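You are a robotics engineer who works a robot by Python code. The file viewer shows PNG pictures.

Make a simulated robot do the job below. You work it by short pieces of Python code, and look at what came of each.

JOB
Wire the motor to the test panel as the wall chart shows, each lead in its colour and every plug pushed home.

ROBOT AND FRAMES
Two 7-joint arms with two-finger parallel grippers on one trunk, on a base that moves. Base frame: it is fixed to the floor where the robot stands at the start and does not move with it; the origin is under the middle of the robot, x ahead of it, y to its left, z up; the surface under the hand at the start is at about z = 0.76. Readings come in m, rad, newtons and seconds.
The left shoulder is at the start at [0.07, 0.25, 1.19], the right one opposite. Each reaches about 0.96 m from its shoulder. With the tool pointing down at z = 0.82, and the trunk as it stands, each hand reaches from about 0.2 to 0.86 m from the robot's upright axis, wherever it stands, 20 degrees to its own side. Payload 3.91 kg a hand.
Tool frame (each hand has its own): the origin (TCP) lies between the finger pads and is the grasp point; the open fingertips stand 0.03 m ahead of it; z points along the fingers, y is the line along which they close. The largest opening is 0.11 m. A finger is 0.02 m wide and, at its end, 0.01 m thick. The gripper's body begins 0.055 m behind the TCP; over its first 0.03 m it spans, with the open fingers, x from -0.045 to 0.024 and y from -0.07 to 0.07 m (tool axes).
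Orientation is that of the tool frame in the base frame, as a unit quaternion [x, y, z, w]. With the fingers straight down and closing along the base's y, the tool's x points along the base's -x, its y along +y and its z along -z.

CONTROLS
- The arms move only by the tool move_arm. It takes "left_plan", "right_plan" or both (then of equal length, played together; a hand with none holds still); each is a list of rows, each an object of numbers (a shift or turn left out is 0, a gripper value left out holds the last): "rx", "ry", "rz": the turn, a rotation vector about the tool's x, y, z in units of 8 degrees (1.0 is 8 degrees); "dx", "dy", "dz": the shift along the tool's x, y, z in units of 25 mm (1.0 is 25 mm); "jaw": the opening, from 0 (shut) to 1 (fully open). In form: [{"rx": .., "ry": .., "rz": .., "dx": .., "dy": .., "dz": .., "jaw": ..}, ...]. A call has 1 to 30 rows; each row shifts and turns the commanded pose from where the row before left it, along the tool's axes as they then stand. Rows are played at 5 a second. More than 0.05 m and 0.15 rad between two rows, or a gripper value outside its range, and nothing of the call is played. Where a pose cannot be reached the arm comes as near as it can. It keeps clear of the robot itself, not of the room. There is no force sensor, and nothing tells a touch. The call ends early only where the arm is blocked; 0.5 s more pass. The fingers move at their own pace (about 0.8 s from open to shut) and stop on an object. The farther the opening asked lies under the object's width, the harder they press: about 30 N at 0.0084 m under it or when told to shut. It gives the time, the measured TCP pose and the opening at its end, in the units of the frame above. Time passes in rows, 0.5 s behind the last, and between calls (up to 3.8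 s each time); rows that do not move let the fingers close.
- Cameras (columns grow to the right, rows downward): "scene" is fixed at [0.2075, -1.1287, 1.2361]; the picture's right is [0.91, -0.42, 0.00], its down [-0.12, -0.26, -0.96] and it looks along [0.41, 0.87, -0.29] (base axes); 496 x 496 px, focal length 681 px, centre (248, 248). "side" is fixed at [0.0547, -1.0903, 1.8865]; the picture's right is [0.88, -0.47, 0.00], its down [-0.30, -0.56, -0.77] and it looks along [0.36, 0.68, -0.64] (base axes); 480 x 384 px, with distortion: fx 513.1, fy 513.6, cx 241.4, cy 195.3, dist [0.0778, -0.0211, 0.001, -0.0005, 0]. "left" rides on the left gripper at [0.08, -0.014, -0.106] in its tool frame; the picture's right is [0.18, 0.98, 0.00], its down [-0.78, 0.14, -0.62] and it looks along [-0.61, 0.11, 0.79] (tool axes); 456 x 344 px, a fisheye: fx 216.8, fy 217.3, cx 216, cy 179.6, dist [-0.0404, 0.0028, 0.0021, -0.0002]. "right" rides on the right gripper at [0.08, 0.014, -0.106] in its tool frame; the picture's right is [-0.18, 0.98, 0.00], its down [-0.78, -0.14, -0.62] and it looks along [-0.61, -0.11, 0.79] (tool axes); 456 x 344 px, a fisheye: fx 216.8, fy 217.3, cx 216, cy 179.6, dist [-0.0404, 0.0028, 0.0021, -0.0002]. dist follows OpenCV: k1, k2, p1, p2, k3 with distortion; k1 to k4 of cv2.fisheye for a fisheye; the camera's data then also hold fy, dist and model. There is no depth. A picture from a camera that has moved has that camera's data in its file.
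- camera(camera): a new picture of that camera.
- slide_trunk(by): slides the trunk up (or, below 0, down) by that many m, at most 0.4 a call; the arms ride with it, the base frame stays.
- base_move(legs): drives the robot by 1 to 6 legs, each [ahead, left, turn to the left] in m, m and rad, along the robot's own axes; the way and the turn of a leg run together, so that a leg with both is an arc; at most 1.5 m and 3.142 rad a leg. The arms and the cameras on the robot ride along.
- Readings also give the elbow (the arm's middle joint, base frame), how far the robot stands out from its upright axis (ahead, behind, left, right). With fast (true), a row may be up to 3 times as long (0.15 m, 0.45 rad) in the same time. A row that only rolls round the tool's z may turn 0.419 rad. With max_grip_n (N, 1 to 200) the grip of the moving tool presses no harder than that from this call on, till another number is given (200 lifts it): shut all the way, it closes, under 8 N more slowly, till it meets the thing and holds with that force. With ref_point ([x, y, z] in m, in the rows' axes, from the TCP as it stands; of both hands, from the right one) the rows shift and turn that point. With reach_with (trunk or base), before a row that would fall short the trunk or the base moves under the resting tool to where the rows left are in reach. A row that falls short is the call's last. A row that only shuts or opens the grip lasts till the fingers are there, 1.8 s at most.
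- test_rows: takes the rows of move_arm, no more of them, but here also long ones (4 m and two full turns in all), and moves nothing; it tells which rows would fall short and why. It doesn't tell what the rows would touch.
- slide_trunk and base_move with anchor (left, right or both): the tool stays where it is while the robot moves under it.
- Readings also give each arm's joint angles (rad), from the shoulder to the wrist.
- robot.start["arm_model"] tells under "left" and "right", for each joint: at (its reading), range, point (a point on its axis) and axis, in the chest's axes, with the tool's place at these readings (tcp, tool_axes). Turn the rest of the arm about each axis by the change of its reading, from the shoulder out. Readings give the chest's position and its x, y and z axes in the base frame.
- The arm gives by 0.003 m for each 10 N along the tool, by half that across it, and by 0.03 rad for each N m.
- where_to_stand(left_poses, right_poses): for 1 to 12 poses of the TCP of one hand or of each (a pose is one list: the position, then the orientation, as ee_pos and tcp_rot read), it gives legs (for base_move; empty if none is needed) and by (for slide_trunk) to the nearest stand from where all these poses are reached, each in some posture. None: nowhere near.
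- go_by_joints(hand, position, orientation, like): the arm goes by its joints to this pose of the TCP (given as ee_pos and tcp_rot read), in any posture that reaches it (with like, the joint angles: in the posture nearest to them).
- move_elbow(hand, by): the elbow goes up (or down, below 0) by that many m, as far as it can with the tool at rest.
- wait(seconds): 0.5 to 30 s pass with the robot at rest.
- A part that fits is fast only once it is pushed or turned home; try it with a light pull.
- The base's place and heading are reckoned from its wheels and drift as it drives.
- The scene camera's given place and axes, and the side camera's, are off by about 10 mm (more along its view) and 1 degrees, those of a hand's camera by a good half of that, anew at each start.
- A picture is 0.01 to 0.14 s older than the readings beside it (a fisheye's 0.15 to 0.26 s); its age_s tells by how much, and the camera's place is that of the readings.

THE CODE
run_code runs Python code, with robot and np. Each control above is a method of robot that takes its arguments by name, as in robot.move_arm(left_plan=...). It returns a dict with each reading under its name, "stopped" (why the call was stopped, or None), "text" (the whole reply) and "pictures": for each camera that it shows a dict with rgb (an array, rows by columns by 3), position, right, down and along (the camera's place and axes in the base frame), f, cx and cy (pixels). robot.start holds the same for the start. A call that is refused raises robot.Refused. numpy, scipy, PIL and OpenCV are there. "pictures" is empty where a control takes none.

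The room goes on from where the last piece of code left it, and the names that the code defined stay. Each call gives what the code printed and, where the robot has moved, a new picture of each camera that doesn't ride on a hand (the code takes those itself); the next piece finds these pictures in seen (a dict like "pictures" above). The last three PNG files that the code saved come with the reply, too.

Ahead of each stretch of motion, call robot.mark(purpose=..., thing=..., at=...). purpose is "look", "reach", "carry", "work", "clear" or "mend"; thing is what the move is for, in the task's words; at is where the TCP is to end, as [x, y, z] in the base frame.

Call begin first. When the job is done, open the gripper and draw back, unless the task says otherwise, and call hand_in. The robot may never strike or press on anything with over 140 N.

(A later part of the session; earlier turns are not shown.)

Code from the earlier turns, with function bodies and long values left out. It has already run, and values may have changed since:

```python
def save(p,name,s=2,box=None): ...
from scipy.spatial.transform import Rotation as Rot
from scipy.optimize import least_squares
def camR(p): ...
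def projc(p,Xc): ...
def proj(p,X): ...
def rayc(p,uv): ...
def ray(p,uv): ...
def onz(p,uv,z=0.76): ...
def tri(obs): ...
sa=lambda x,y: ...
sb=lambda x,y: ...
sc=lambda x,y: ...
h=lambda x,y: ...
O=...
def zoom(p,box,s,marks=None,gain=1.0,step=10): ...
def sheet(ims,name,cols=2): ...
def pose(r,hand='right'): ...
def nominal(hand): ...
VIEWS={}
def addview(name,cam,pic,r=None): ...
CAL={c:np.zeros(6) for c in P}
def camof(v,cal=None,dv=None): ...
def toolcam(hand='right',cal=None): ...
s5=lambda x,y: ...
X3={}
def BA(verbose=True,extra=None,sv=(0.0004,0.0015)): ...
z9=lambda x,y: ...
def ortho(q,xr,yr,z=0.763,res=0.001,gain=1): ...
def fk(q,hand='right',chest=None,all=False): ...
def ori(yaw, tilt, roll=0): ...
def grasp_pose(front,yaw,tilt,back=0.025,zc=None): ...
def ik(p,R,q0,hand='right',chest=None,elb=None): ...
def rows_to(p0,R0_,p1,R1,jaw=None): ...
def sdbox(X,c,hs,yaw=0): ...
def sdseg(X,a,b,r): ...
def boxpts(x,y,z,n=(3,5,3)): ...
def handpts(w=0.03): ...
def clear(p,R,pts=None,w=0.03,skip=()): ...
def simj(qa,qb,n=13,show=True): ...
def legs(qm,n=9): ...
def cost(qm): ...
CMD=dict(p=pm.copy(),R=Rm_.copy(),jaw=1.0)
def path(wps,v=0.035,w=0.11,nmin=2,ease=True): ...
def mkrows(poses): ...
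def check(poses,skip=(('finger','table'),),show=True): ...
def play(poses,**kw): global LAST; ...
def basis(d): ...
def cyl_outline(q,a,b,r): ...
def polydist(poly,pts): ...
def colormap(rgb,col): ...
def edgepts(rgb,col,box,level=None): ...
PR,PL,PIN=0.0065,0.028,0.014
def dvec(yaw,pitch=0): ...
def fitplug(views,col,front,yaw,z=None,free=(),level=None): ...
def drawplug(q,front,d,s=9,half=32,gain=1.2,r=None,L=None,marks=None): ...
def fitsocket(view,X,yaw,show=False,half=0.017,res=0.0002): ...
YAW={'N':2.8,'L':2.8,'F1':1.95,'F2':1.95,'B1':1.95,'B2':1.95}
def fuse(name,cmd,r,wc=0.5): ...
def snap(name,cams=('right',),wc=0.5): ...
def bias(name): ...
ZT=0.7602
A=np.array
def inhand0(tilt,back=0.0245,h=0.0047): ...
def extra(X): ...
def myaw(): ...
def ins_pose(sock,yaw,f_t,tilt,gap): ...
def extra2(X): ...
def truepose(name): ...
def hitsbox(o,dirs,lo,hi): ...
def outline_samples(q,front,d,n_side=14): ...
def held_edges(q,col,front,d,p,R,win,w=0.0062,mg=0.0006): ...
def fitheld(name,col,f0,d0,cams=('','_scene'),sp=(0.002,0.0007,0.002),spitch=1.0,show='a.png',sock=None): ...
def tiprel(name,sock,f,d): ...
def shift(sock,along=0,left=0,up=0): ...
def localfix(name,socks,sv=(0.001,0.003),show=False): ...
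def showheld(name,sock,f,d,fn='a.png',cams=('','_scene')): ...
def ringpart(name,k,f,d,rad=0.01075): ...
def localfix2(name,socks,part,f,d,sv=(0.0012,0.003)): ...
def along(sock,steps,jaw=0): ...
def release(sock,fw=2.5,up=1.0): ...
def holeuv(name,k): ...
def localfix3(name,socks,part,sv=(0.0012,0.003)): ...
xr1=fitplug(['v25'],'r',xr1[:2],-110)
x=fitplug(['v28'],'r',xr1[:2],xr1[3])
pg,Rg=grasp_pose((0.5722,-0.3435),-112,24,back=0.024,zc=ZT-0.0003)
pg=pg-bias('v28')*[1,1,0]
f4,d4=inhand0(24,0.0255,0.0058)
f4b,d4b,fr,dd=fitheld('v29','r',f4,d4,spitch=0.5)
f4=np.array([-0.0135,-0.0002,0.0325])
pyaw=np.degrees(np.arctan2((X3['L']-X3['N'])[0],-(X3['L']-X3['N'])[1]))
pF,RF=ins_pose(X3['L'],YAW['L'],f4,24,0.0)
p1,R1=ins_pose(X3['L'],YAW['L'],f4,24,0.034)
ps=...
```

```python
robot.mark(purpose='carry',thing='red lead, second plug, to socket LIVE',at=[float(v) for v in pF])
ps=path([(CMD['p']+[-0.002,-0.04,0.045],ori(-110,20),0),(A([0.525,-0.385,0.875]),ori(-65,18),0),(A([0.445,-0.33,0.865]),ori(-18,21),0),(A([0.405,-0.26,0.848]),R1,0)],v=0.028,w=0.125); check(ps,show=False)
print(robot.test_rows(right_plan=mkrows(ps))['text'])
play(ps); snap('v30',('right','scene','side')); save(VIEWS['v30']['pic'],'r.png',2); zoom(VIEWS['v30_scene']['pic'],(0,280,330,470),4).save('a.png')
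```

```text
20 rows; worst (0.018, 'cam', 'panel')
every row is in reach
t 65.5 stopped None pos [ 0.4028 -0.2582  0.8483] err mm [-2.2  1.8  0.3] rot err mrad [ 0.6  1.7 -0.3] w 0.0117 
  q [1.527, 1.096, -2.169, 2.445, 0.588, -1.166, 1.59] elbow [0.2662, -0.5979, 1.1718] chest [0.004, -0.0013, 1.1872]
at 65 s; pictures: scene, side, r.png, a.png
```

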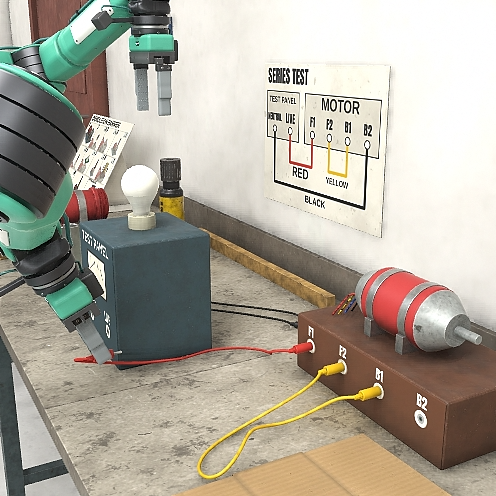

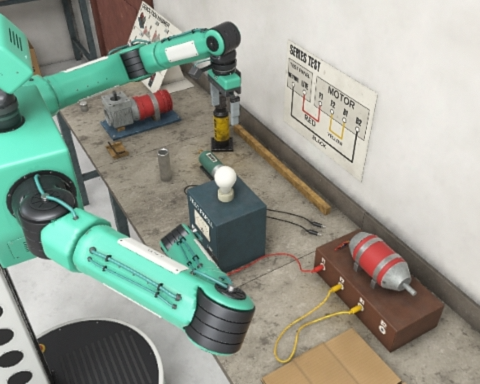

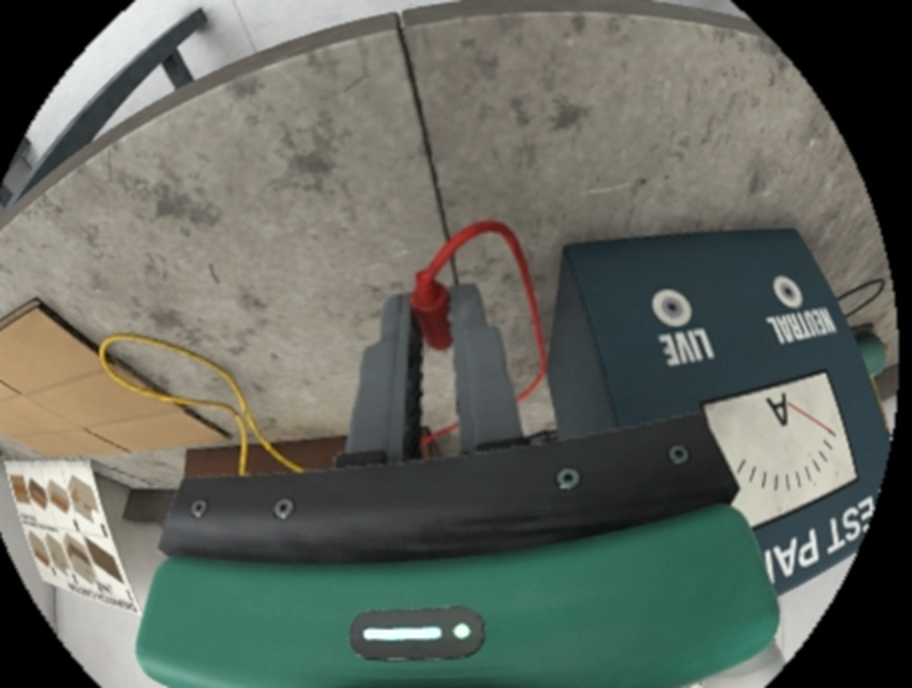

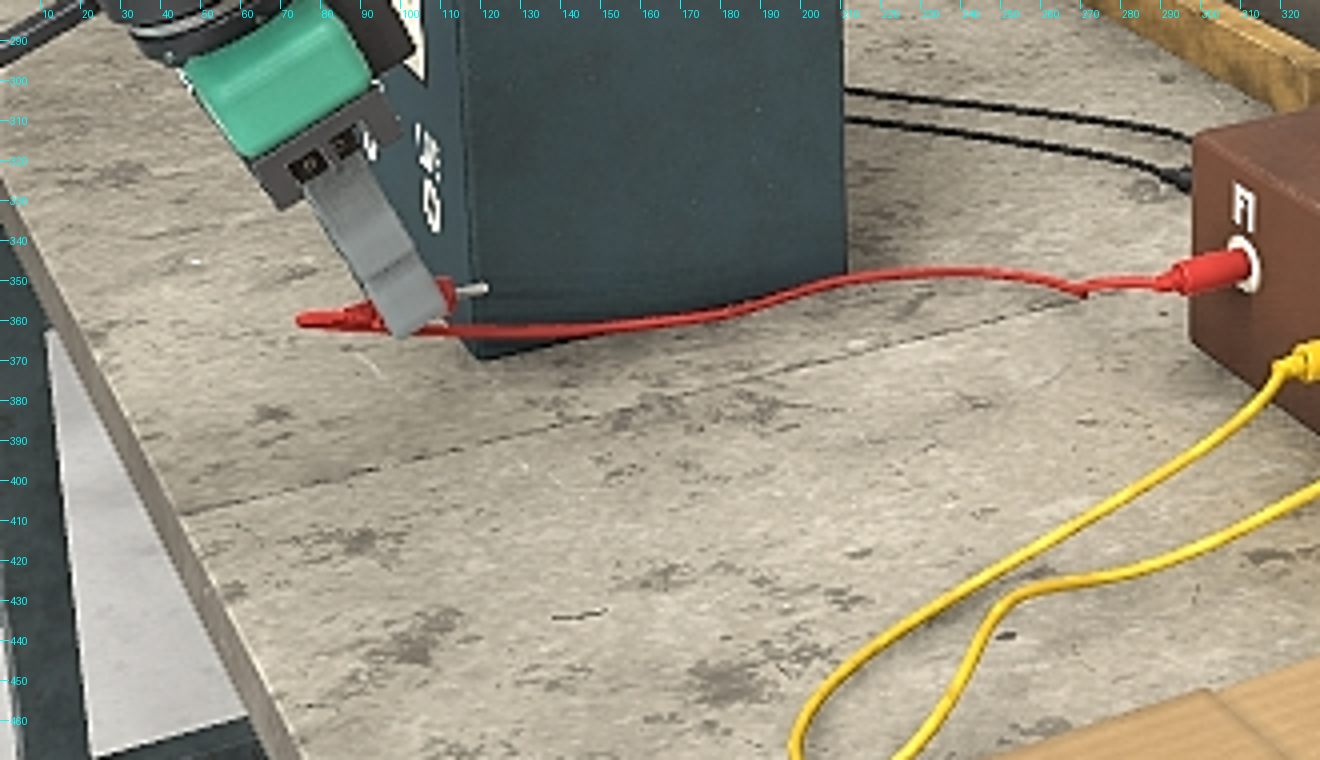

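```python
ims=[]
for k in('L','N'):
    uv,X,info,im=fitsocket('v30',X3[k],YAW[k],True); print(k,uv,(X-X3[k])*1000,info); O[k]['v30']=uv; ims.append(im)
for nm,ks in(('v8',['F1','F2','B2']),('v13',['F1','F2','B2']),('v16',['F1','B2'])):
    for k in ks: O[k][nm]=VIEWS[nm]['obs'][k]
old={k:X3[k].copy() for k in YAW}; oldCAL={k:v.copy() for k,v in CAL.items()}
BA(extra=extra2,sv=(0.0008,0.0025),verbose=False)
for k in YAW: print(k,X3[k],((X3[k]-old[k])*1000).round(2))
print(CAL['right'],oldCAL['right'],VIEWS['v30']['dv'],np.linalg.norm(X3['N']-X3['L']))
qs,qh=camof('v30_scene'),camof('v30')
curve=np.array([(75,360),(85,361),(100,362),(115,362.5),(130,362.8),(150,362),(180,358.5),(200,352.5),(225,348),(250,348.5),(270,353)],float)
cs=np.stack([np.interp(np.linspace(0,10,400),range(11),curve[:,i]) for i in(0,1)],1)
for uvh in [(232,118),(247,113),(258,125),(265,145),(270,165),(272,185),(262,198),(225,214)]:
    best=min(((np.abs(np.array(tri([(qh,uvh),(qs,c)])[1])).sum(),i) for i,c in enumerate(cs[::4])))
    print(uvh,tri([(qh,uvh),(qs,cs[::4][best[1]])])[0],round(best[0],1))
f4b,d4b,fr,dd=fitheld('v30','r',f4,d4,spitch=1.0)
```

```text
L [336.0964 153.7987] [ 0.0326 -0.7185  0.3587] (np.float64(10.69), np.float64(0.04), 72, 0.03)
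N [394.0595 145.9244] [ 0.0723 -1.5919  0.4684] (np.float64(10.79), np.float64(0.15), 72, 0.05)
N [ 0.4498 -0.0567  0.8084] [ 0.18 -0.16 -0.01]
L [ 0.4538 -0.1429  0.8085] [ 0.18  0.08 -0.03]
F1 [ 0.7111 -0.3334  0.8096] [0.16 0.13 0.27]
F2 [ 0.7138 -0.4132  0.8095] [0.19 0.19 0.26]
B1 [ 0.7164 -0.4934  0.8096] [0.28 0.15 0.27]
B2 [ 0.7191 -0.5733  0.8096] [0.36 0.14 0.28]
[ 0.0026  0.0011  0.0038 -0.0093 -0.002   0.0101] [ 0.0023  0.001   0.0037 -0.008  -0.0019  0.0099] [-0.0004  0.0003 -0.      0.      0.0002  0.0011] 0.0862758235792005
(232, 118) [ 0.3814 -0.2451  0.8177] 0.0
(247, 113) [ 0.3834 -0.235   0.8131] 0.0
(258, 125) [ 0.4109 -0.2246  0.8004] 0.1
(265, 145) [ 0.4654 -0.2115  0.7814] 0.3
(270, 165) [ 0.5337 -0.1966  0.7659] 0.2
(272, 185) [ 0.606  -0.1853  0.762 ] 0.5
(262, 198) [ 0.6638 -0.1976  0.7598] 0.0
(225, 214) [ 0.6133 -0.2675  0.7987] 0.0
held v30 delta [-0.99 -0.04  1.68 -2.48 -1.  ] sd [0.16 0.18 0.24 1.37 0.68] [69, 22] f_t [-0.0145 -0.0002  0.0342] dir [0.9972 0.0618 0.0413]
at 65 s; pictures: a.png
```

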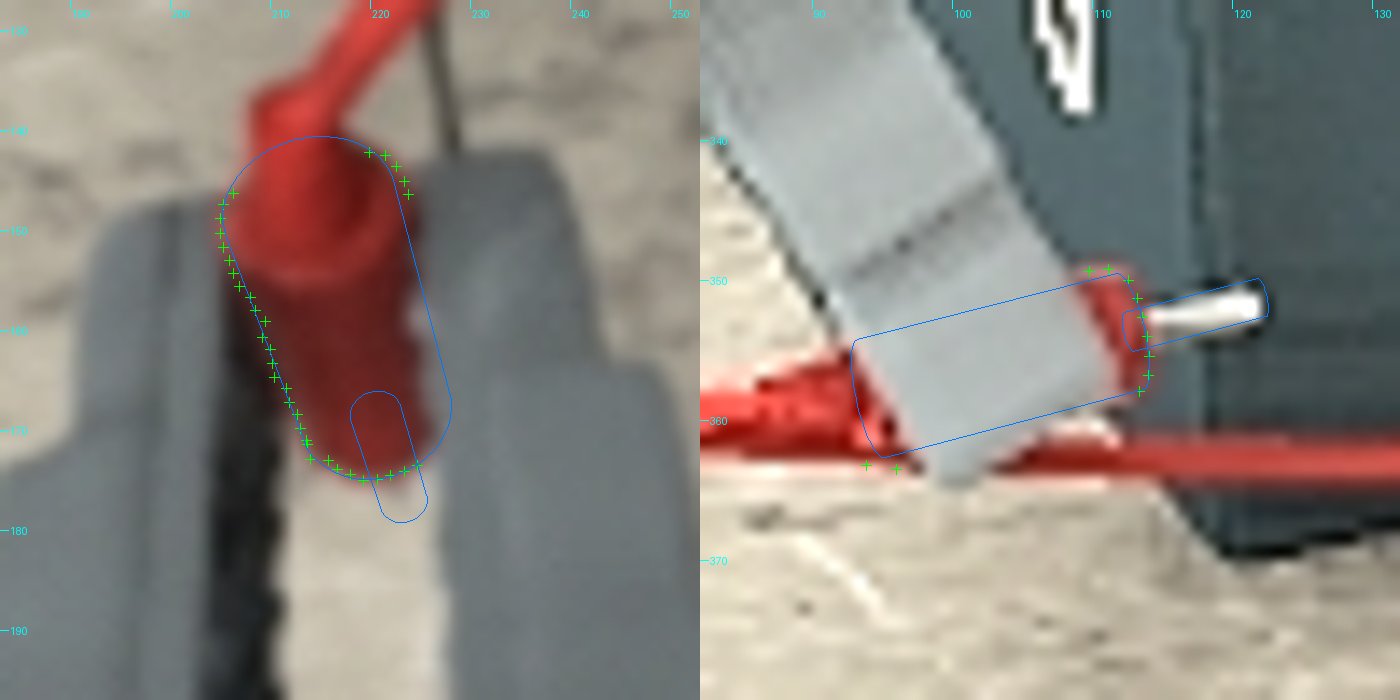

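```python
f4=np.array([-0.0141,-0.0002,0.0338])
p1,R1=ins_pose(X3['L'],YAW['L'],f4,24,0.023)
ps=path([(A([0.397,-0.19,0.853]),R1,0),(p1+shift('L',-9,0,10),R1,0),(p1,R1,0)],v=0.022); check(ps,show=False)
play(ps); snap('v31',('right','scene','side')); localfix3('v31',['N'],'L'); showheld('v31','L',f4,d4)
save(VIEWS['v31']['pic'],'r.png',2)
```

```text
8 rows; worst (0.029, 'finger', 'panel')
t 67.3 stopped None pos [ 0.402  -0.1444  0.8357] err mm [-2.2  0.5  2.1] rot err mrad [ 0.5  3.7 -0.2] w 0.0117 
  q [1.398, 0.7, -2.056, 2.374, 0.609, -1.37, 1.852] elbow [0.3794, -0.4937, 1.1279] chest [0.0061, -0.001, 1.1912]
   N [ 0.09 -1.94 -0.19] (np.float64(10.49), np.float64(0.04), 72, 0.05)
  dv [-0.55  1.63  0.42  0.5  -0.03  0.78] res [ 0.02 -0.  ] true-cmd [-1.67  1.89  1.46]
  hole [223.9758 180.9047]
  dv [-2.91  0.34  1.64  1.18  0.01  1.26] res [ 0.12 -0.01 -0.13  0.01] true-cmd [-4.04  0.6   2.68]
tip rel [-13.07   0.87   2.57]
at 67 s; pictures: scene, side, a.png, r.png
```

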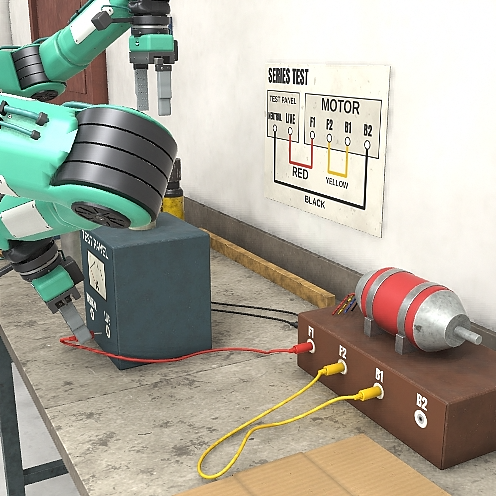

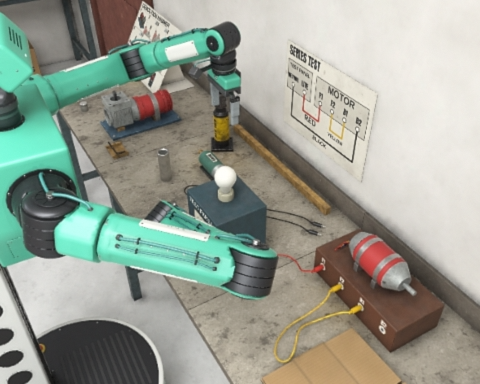

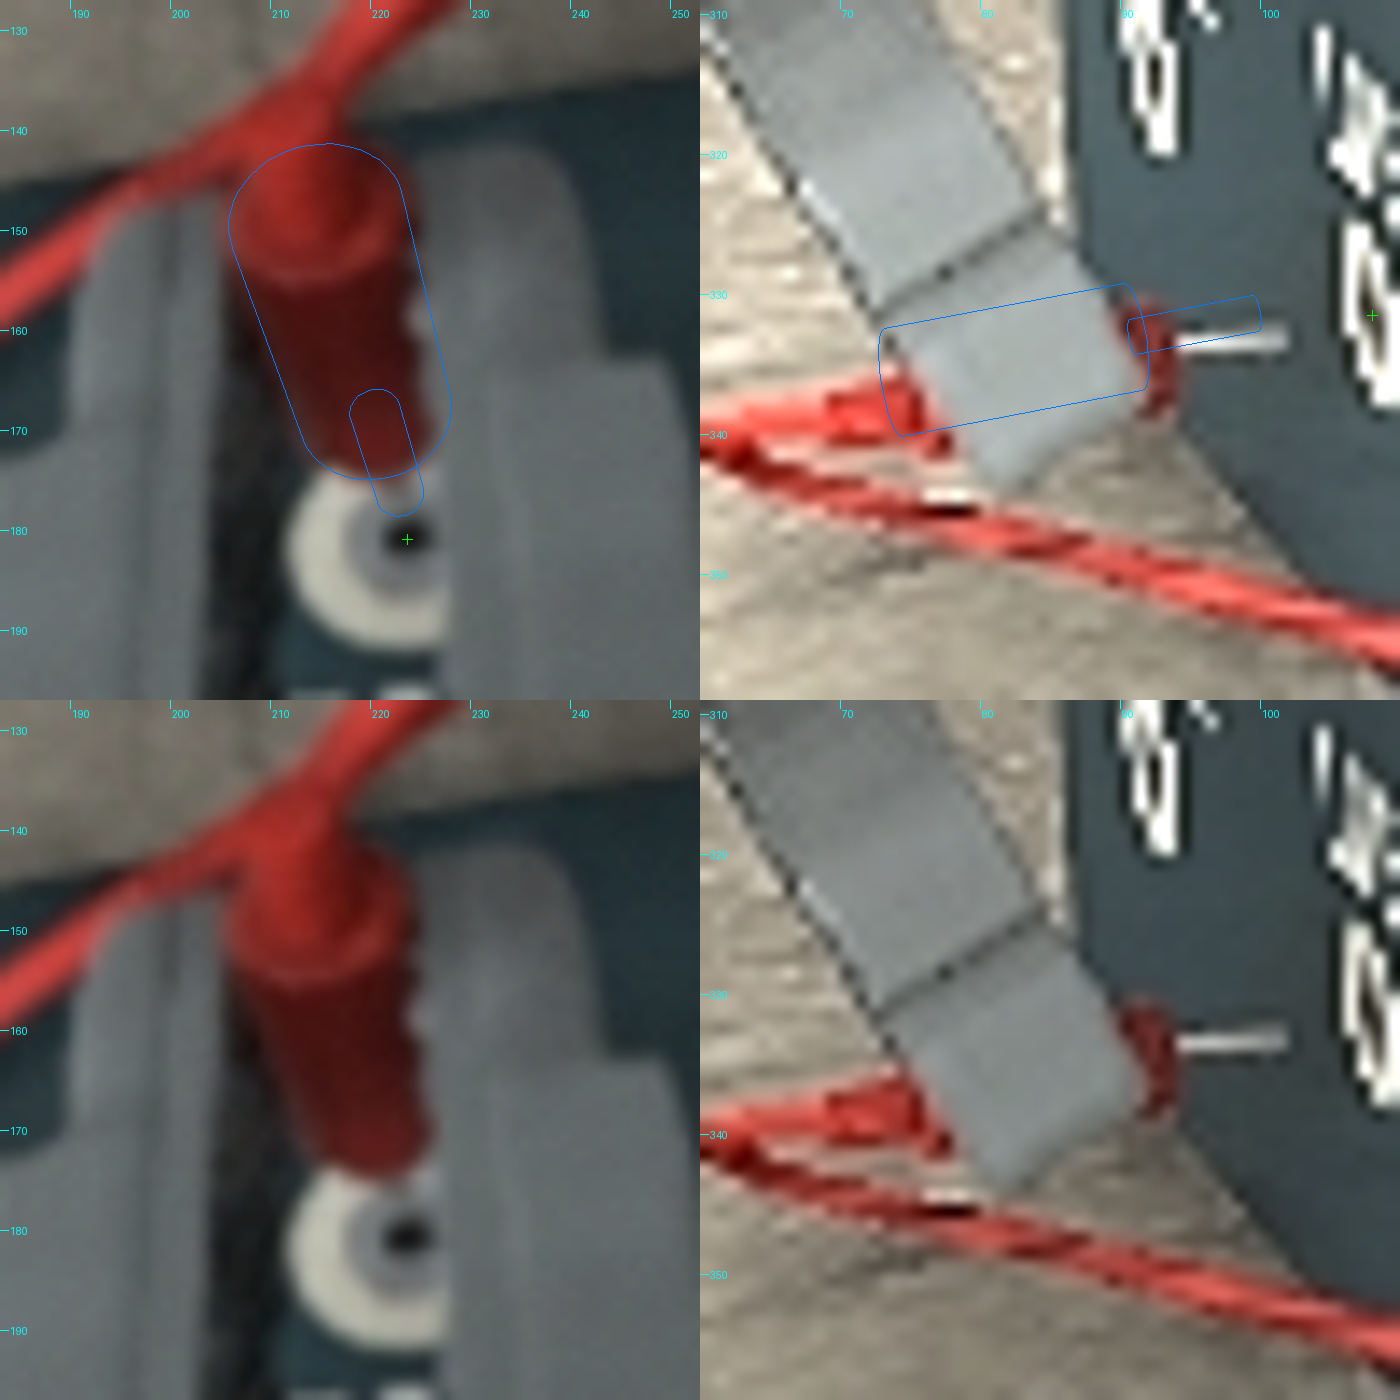

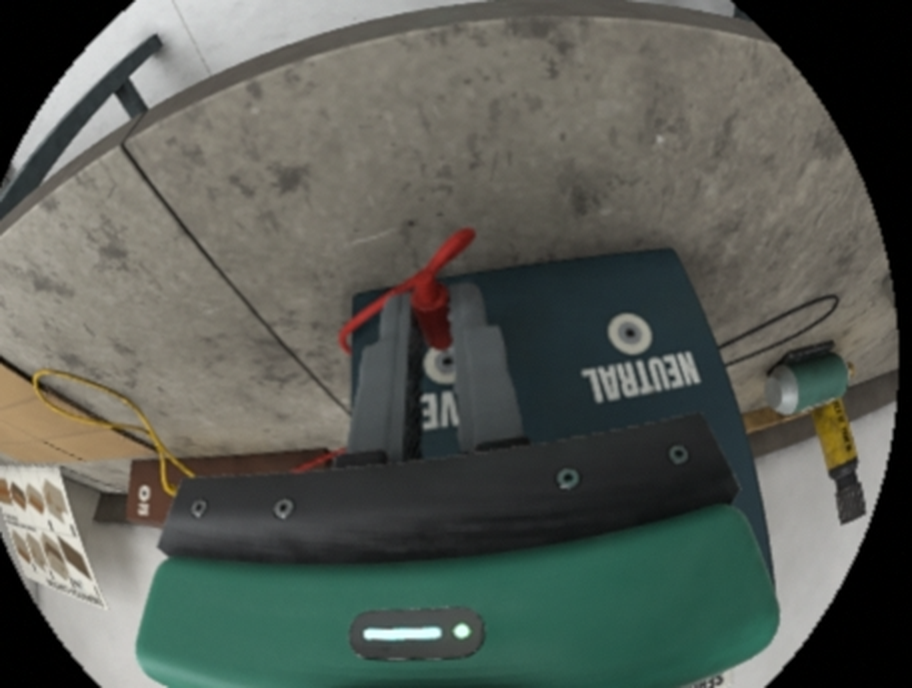

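```python
def localfix4(name,part,f,d,tip_scene=None,front_scene=None,others=(),hole=None,sv=(0.002,0.003)):
    v=VIEWS[name]; hole=holeuv(name,part)+[0.2,0.15] if hole is None else np.array(hole); qs=camof(name+'_scene')
    oth={k:v['obs'][k] for k in others}
    def fn(x):
        q=camof(v,None,x); p=v['p']+x[:3]; R=Rot.from_rotvec(x[3:]).as_matrix()@v['R']
        r=[(proj(q,X3[part])[0]-hole)/0.2]+[(proj(q,X3[k])[0]-uv)/1.2 for k,uv in oth.items()]
        if tip_scene is not None: r.append((proj(qs,p+R@(f+PIN*d))[0]-tip_scene)/0.35)
        if front_scene is not None: r.append((proj(qs,p+R@f)[0]-front_scene)/0.35)
        return np.concatenate(r+[x[:3]/sv[0],x[3:]/sv[1]])
    s=least_squares(fn,np.zeros(6),x_scale=0.001); v['dv']=s.x; print('  dv',(s.x*1000).round(2),'res(sigma)',s.fun[:-6].round(1),'true-cmd',(bias(name)*1000).round(2),'tip',tiprel(name,part,f,d).round(2))
localfix4('v31','L',f4,d4,(101.8,332.9),(92.9,334.4),['N'])
showheld('v31','L',f4,d4)
```

```text
dv [ 0.27  0.1  -0.28  0.35 -0.78  0.53] res(sigma) [ 0.2  1.   1.6 -0.   0.1 -2.   0.5 -1.4] true-cmd [-0.86  0.36  0.76] tip [-9.89  0.43  0.69]
tip rel [-9.89  0.43  0.69]
at 67 s; pictures: a.png
```

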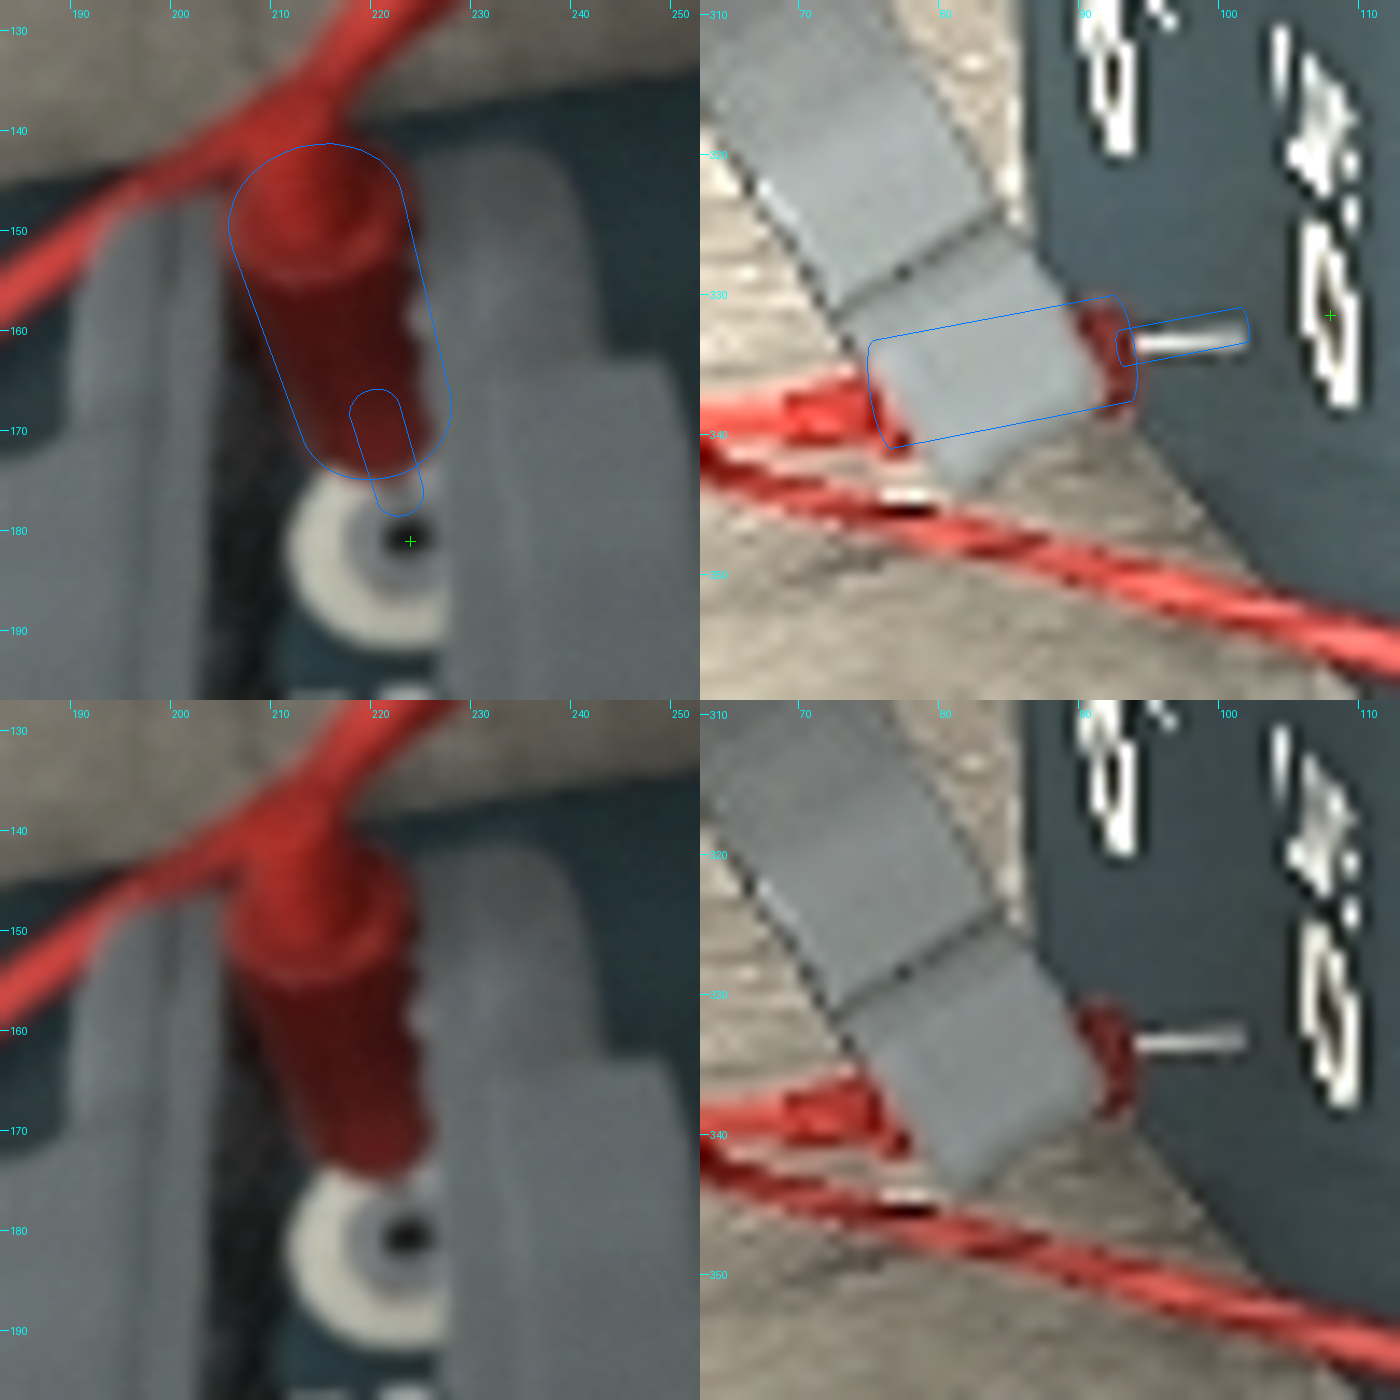

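```python
R=CMD['R']; p0=CMD['p'].copy()
robot.mark(purpose='work',thing='push the red plug home in socket LIVE',at=[float(v) for v in p0+shift('L',24,-0.5,-0.3)])
play([(p0+shift('L',s,-0.5,-0.3),R,0) for s in(3,6,8)])
snap('v32',('right','scene')); localfix('v32',['N']); localfix4('v32','L',f4,d4,None,None,['N'],sv=(0.001,0.003)); showheld('v32','L',f4,d4)
```

```text
t 68.3 stopped None pos [ 0.4099 -0.1445  0.8335] err mm [-2.4  0.6  0.2] rot err mrad [ 0.6  1.7 -0.3] w 0.0116 
  q [1.401, 0.7, -2.049, 2.356, 0.62, -1.356, 1.836] elbow [0.3788, -0.4949, 1.1291] chest [0.0062, -0.0008, 1.1912]
   N [ 0.02 -0.44  0.73] (np.float64(10.66), np.float64(0.01), 72, 0.03)
  dv [-0.37  0.23 -0.48 -0.33  0.25  0.37] res [ 0.   -0.01] true-cmd [-1.55  0.5  -0.39]
  dv [-0.47  0.02 -0.74  0.16  0.4  -0.02] res(sigma) [-0.  -0.2  0.2  0.2] true-cmd [-1.65  0.3  -0.65] tip [-2.7  -0.11 -1.05]
tip rel [-2.7  -0.11 -1.05]
at 68 s; pictures: scene, side, a.png
```

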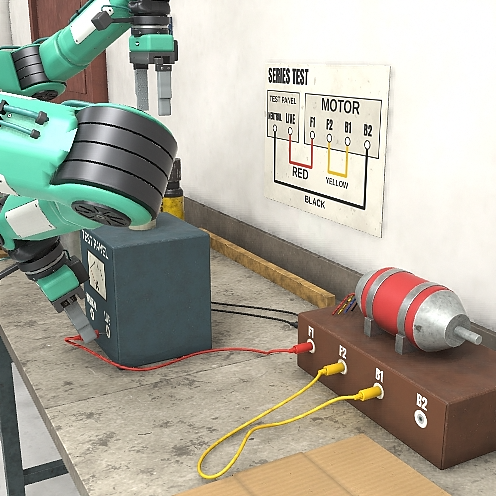

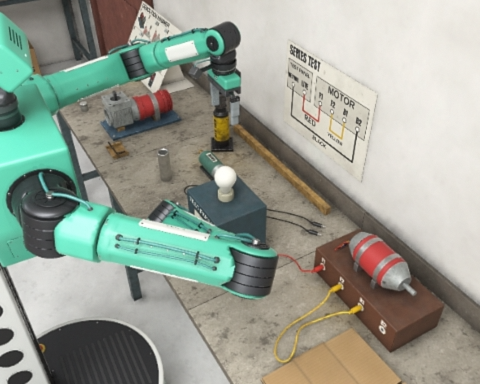

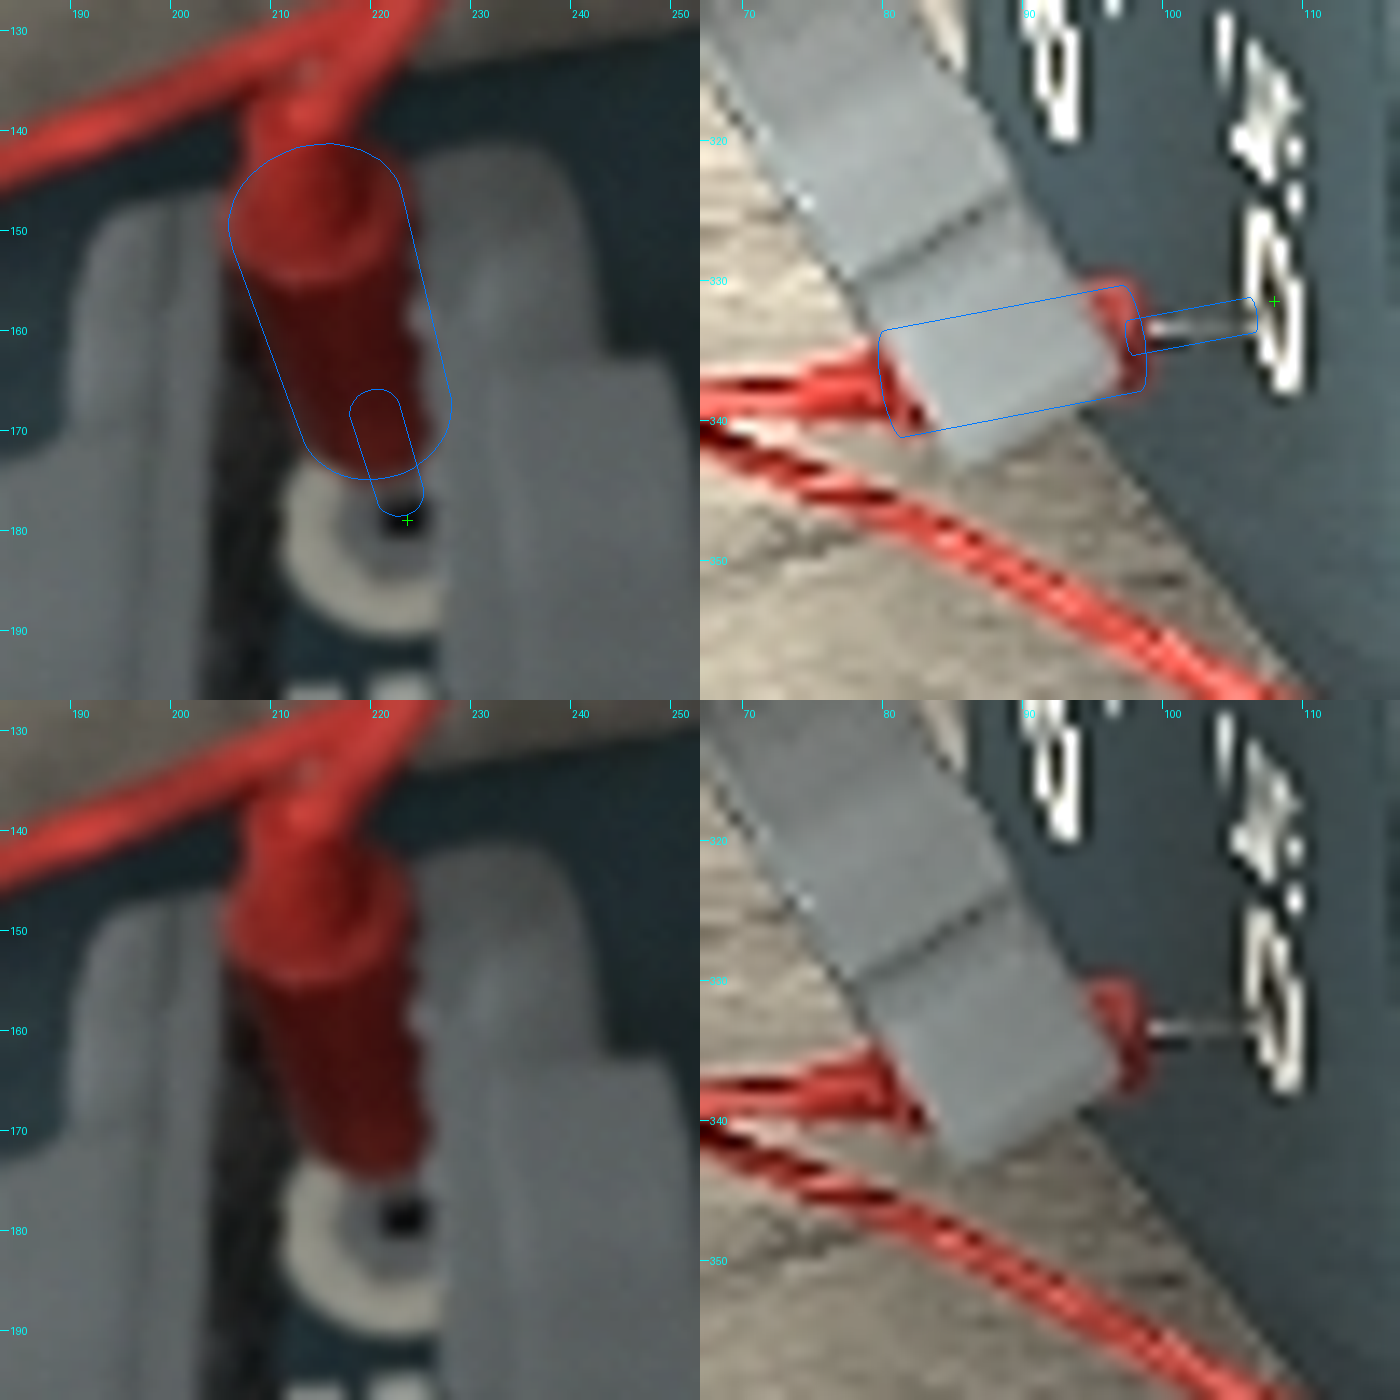

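```python
p0=CMD['p'].copy()
play([(p0+shift('L',s,0,u),R,0) for s,u in((0.7,1.0),(2.5,1.0),(5.5,0.9),(8,0.9))])
snap('v33',('right','scene')); localfix('v33',['N']); showheld('v33','L',f4,d4)
```

```text
t 69.4 stopped None pos [ 0.4169 -0.1451  0.8352] err mm [-3.4 -0.4  1. ] rot err mrad [4.4 8.1 0.6] w 0.0116 
  q [1.428, 0.7, -2.053, 2.342, 0.648, -1.333, 1.824] elbow [0.3832, -0.4906, 1.1366] chest [0.0029, -0.001, 1.1888]
   N [ 0.08 -1.69  1.48] (np.float64(10.53), np.float64(0.02), 72, 0.03)
  dv [-1.03  1.08 -0.8  -0.38  0.47  1.12] res [ 0.01 -0.02] true-cmd [-2.71  0.88 -0.31]
tip rel [4.16 0.6  0.01]
at 69 s; pictures: scene, side, a.png
```

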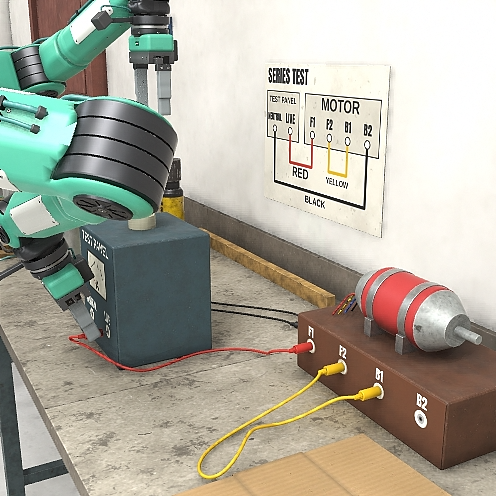

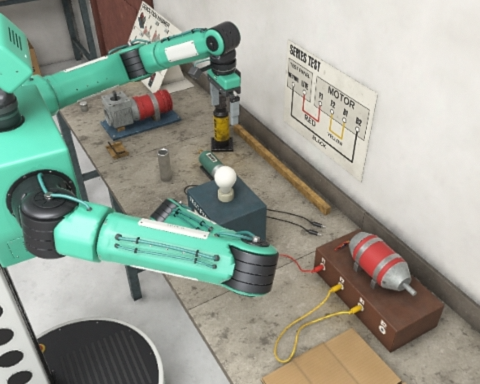

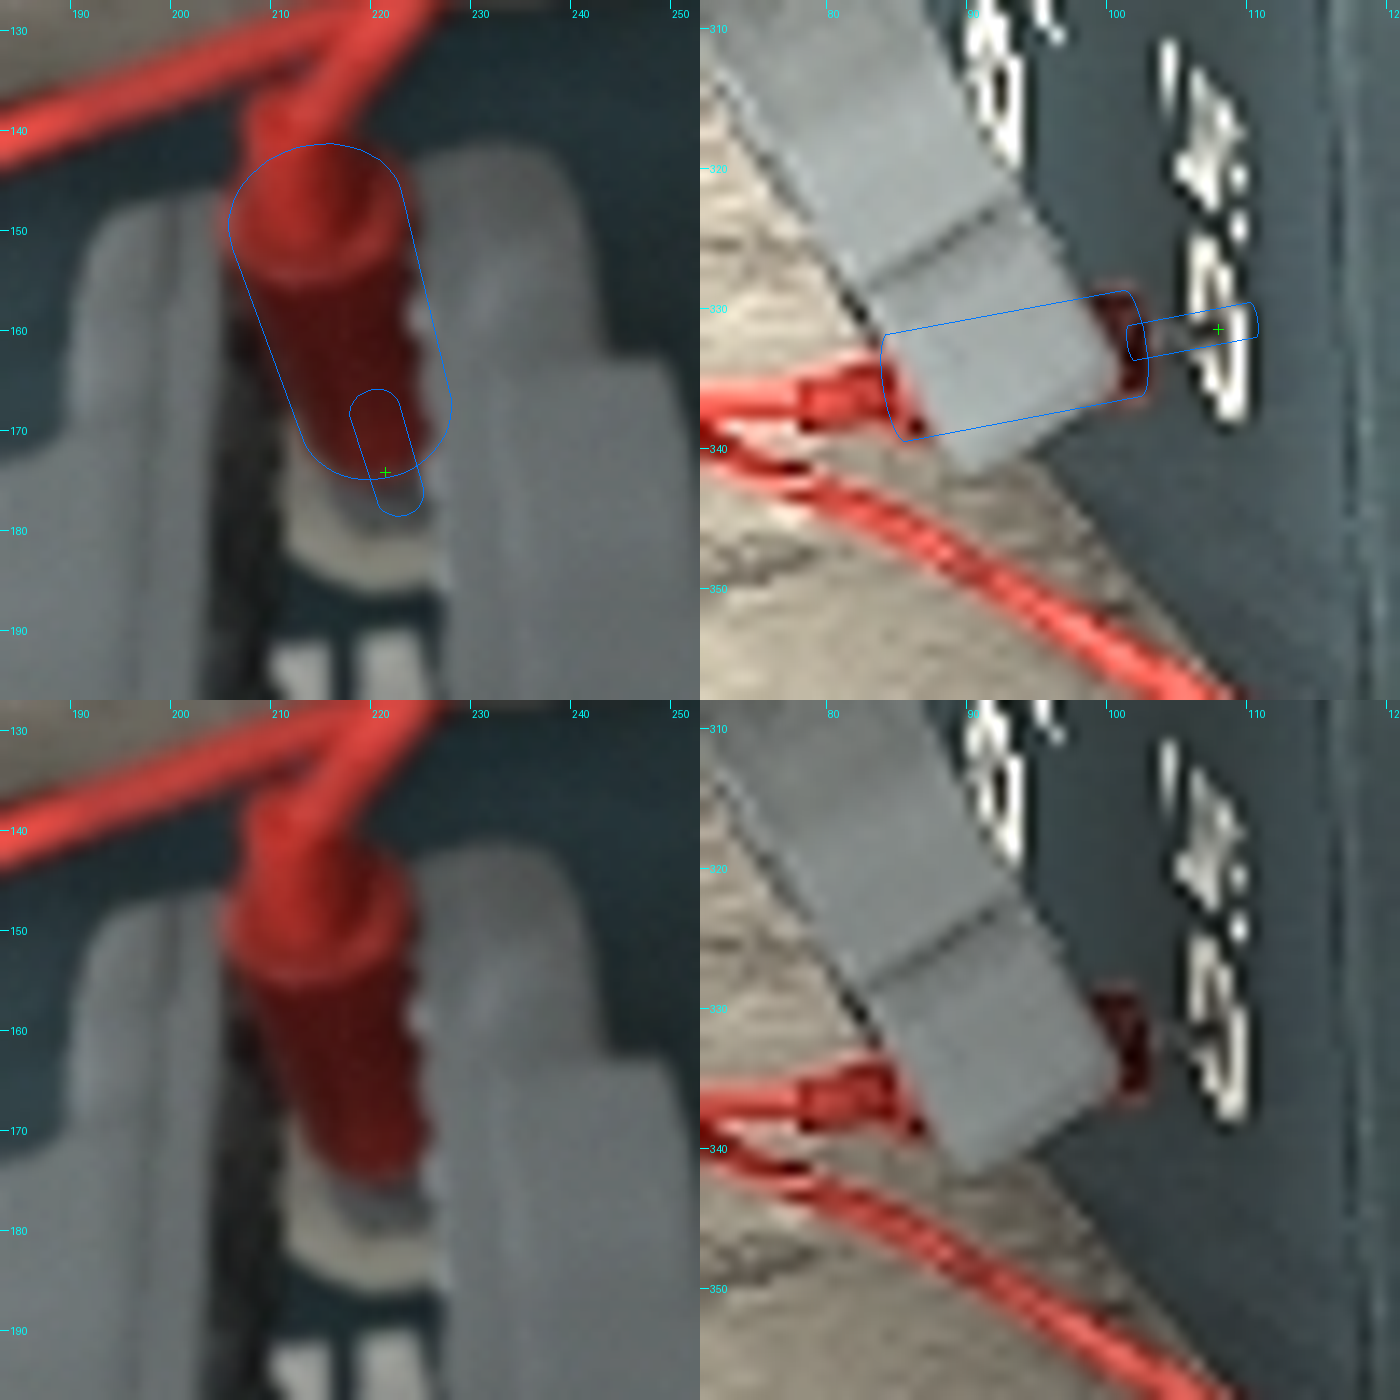

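```python
along('L',(4,8,11.5,13.5,15))
snap('v34',('right','scene'),wc=0); localfix('v34',['N'],sv=(0.001,0.002)); showheld('v34','L',f4,d4)
b=bias('v34')@dvec(YAW['L'])*1000; t=tiprel('v34','L',f4,d4); print(b,t)
zoom(VIEWS['v34_scene']['pic'],(40,240,140,360),8).save('c.png')
if t[0]>13 and b<-5:
    along('L',(b*0.6,b-1,b-4))
    snap('v35',('right','scene'),wc=0); localfix('v35',['N'],sv=(0.001,0.002)); showheld('v35','L',f4,d4,'b.png')
```

```text
t 70.5 stopped None pos [ 0.4262 -0.1444  0.8354] err mm [-9.  -0.4  1.2] rot err mrad [ 1.8 18.2  2.1] w 0.0116 
  q [1.435, 0.7, -2.04, 2.313, 0.681, -1.311, 1.791] elbow [0.3827, -0.4927, 1.1397] chest [0.0014, -0.0005, 1.1906]
   N [ 0.01 -0.22  0.49] (np.float64(10.73), np.float64(0.04), 72, 0.03)
  dv [-0.25  0.08 -0.32 -0.1   0.06  0.09] res [ 0. -0.] true-cmd [-9.29 -0.31  0.86]
tip rel [12.34 -0.29  0.87]
-9.291517226975845 [12.3374 -0.286   0.8679]
at 71 s; pictures: scene, side, a.png, c.png
```

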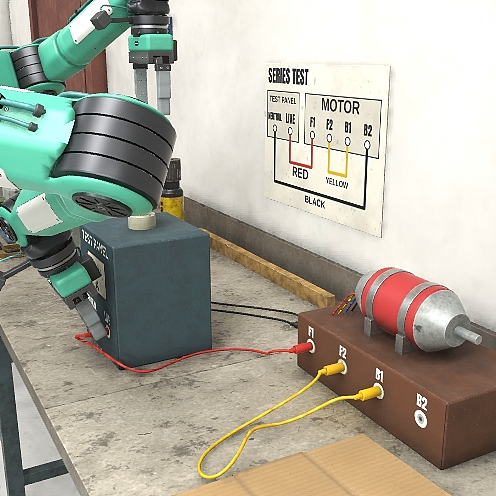

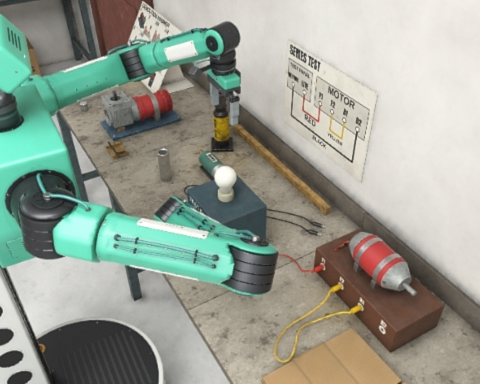

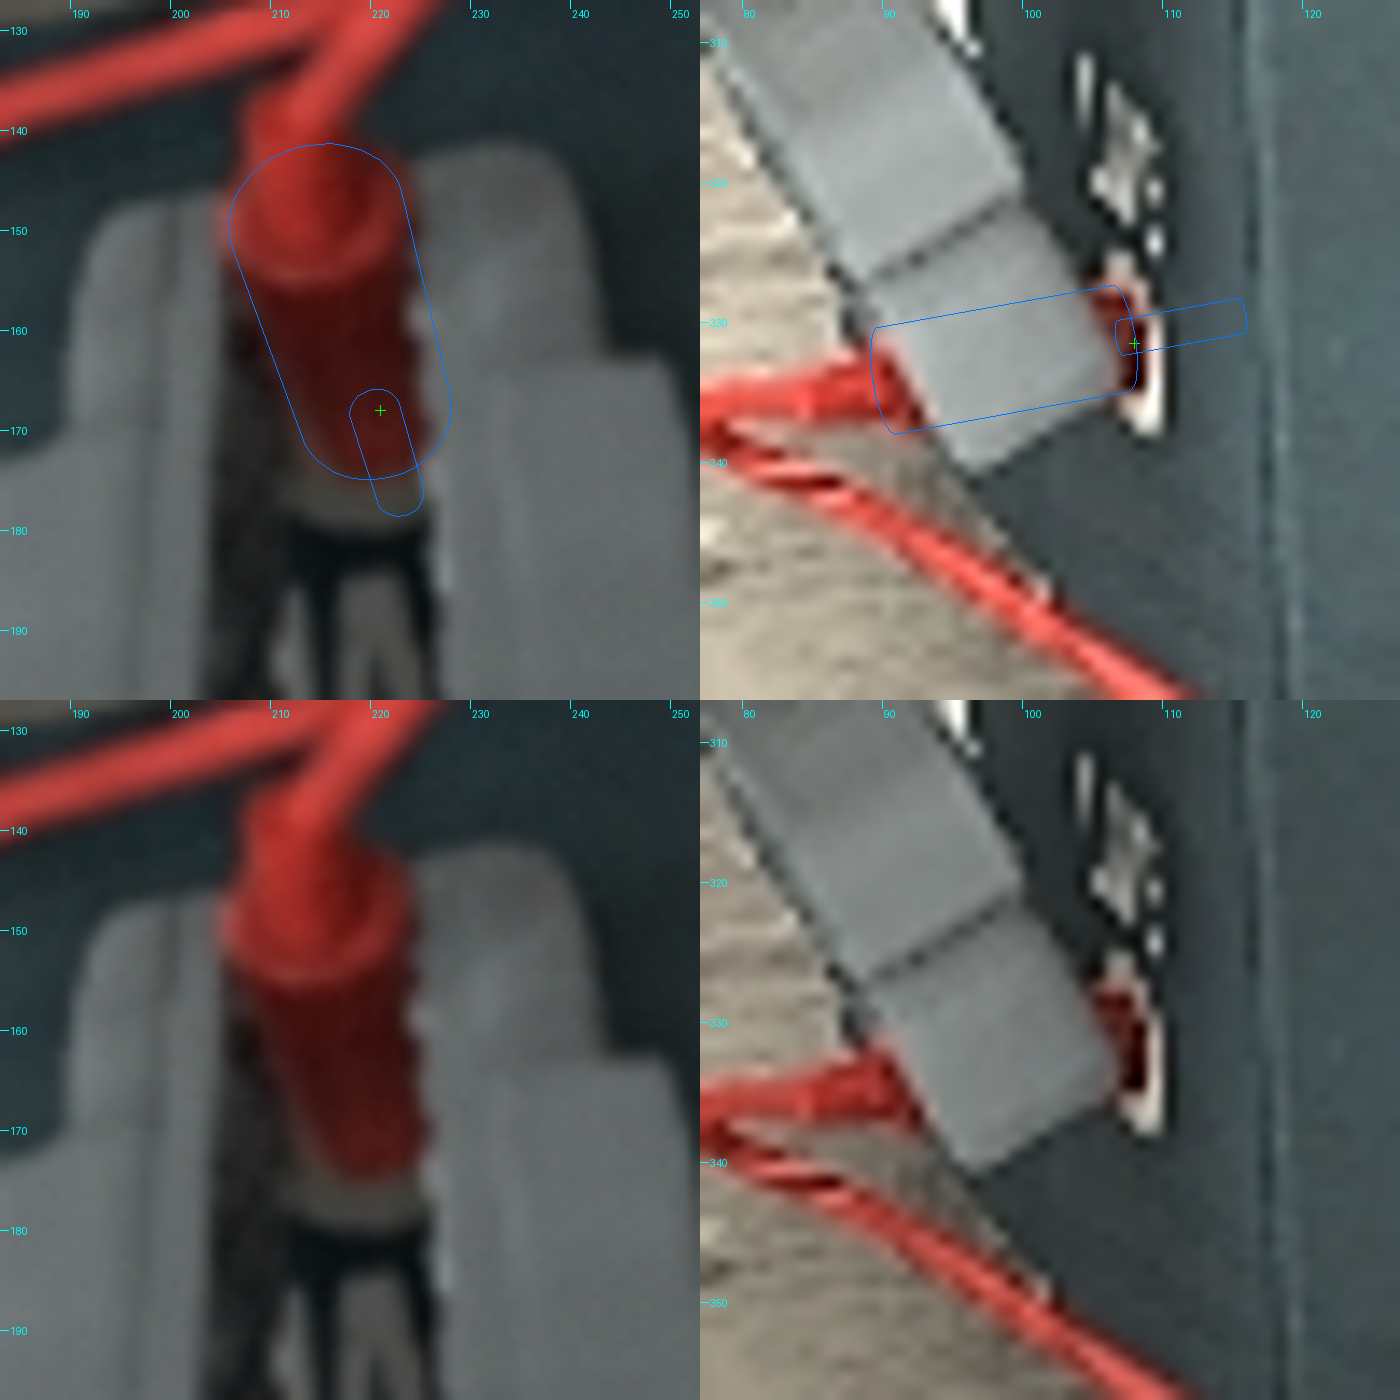

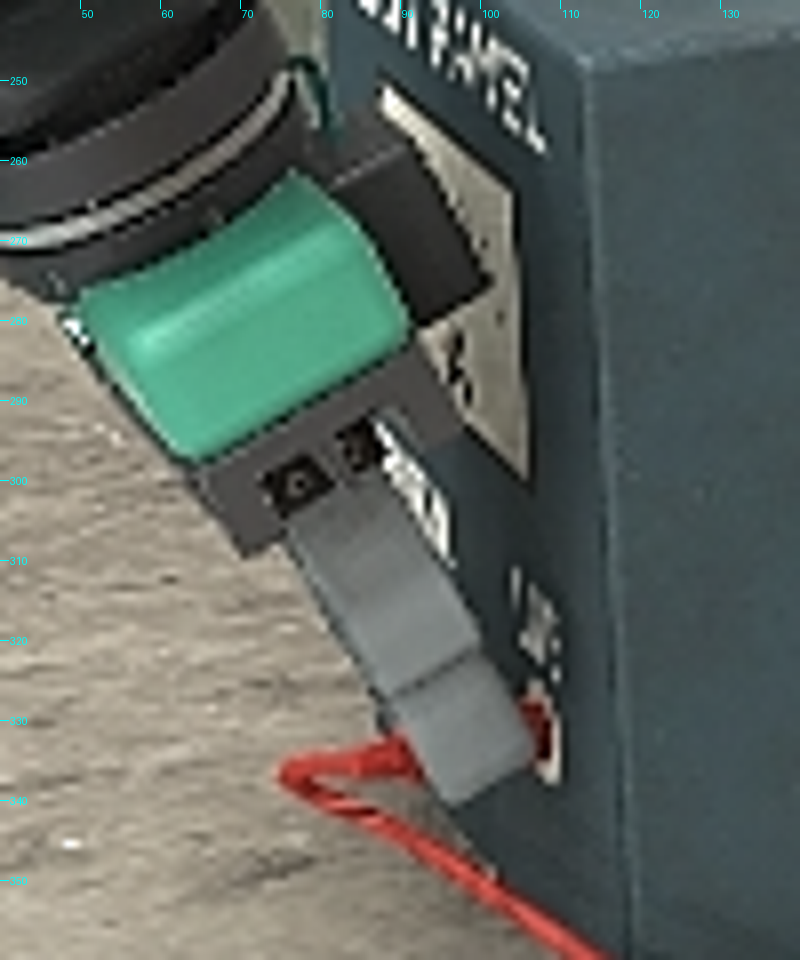

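```python
b=-8.3
along('L',(b*0.6,b-1,b-4))
snap('v35',('right','scene'),wc=0); localfix('v35',['N'],sv=(0.001,0.002)); showheld('v35','L',f4,d4,'b.png')
```

```text
t 71.5 stopped None pos [ 0.4259 -0.1438  0.8349] err mm [2.9 0.8 0.7] rot err mrad [ 1.2 -6.5 -2.2] w 0.0116 
  q [1.421, 0.703, -2.042, 2.33, 0.637, -1.332, 1.813] elbow [0.3855, -0.4947, 1.1354] chest [0.0057, 0.0003, 1.1895]
   N [-0.01  0.18  0.72] (np.float64(10.7), np.float64(0.04), 72, 0.03)
  dv [-0.19 -0.28 -0.57 -0.23  0.07  0.04] res [-0.   -0.01] true-cmd [2.76 0.49 0.11]
tip rel [12.59 -0.17  0.88]
at 72 s; pictures: scene, side, b.png
```

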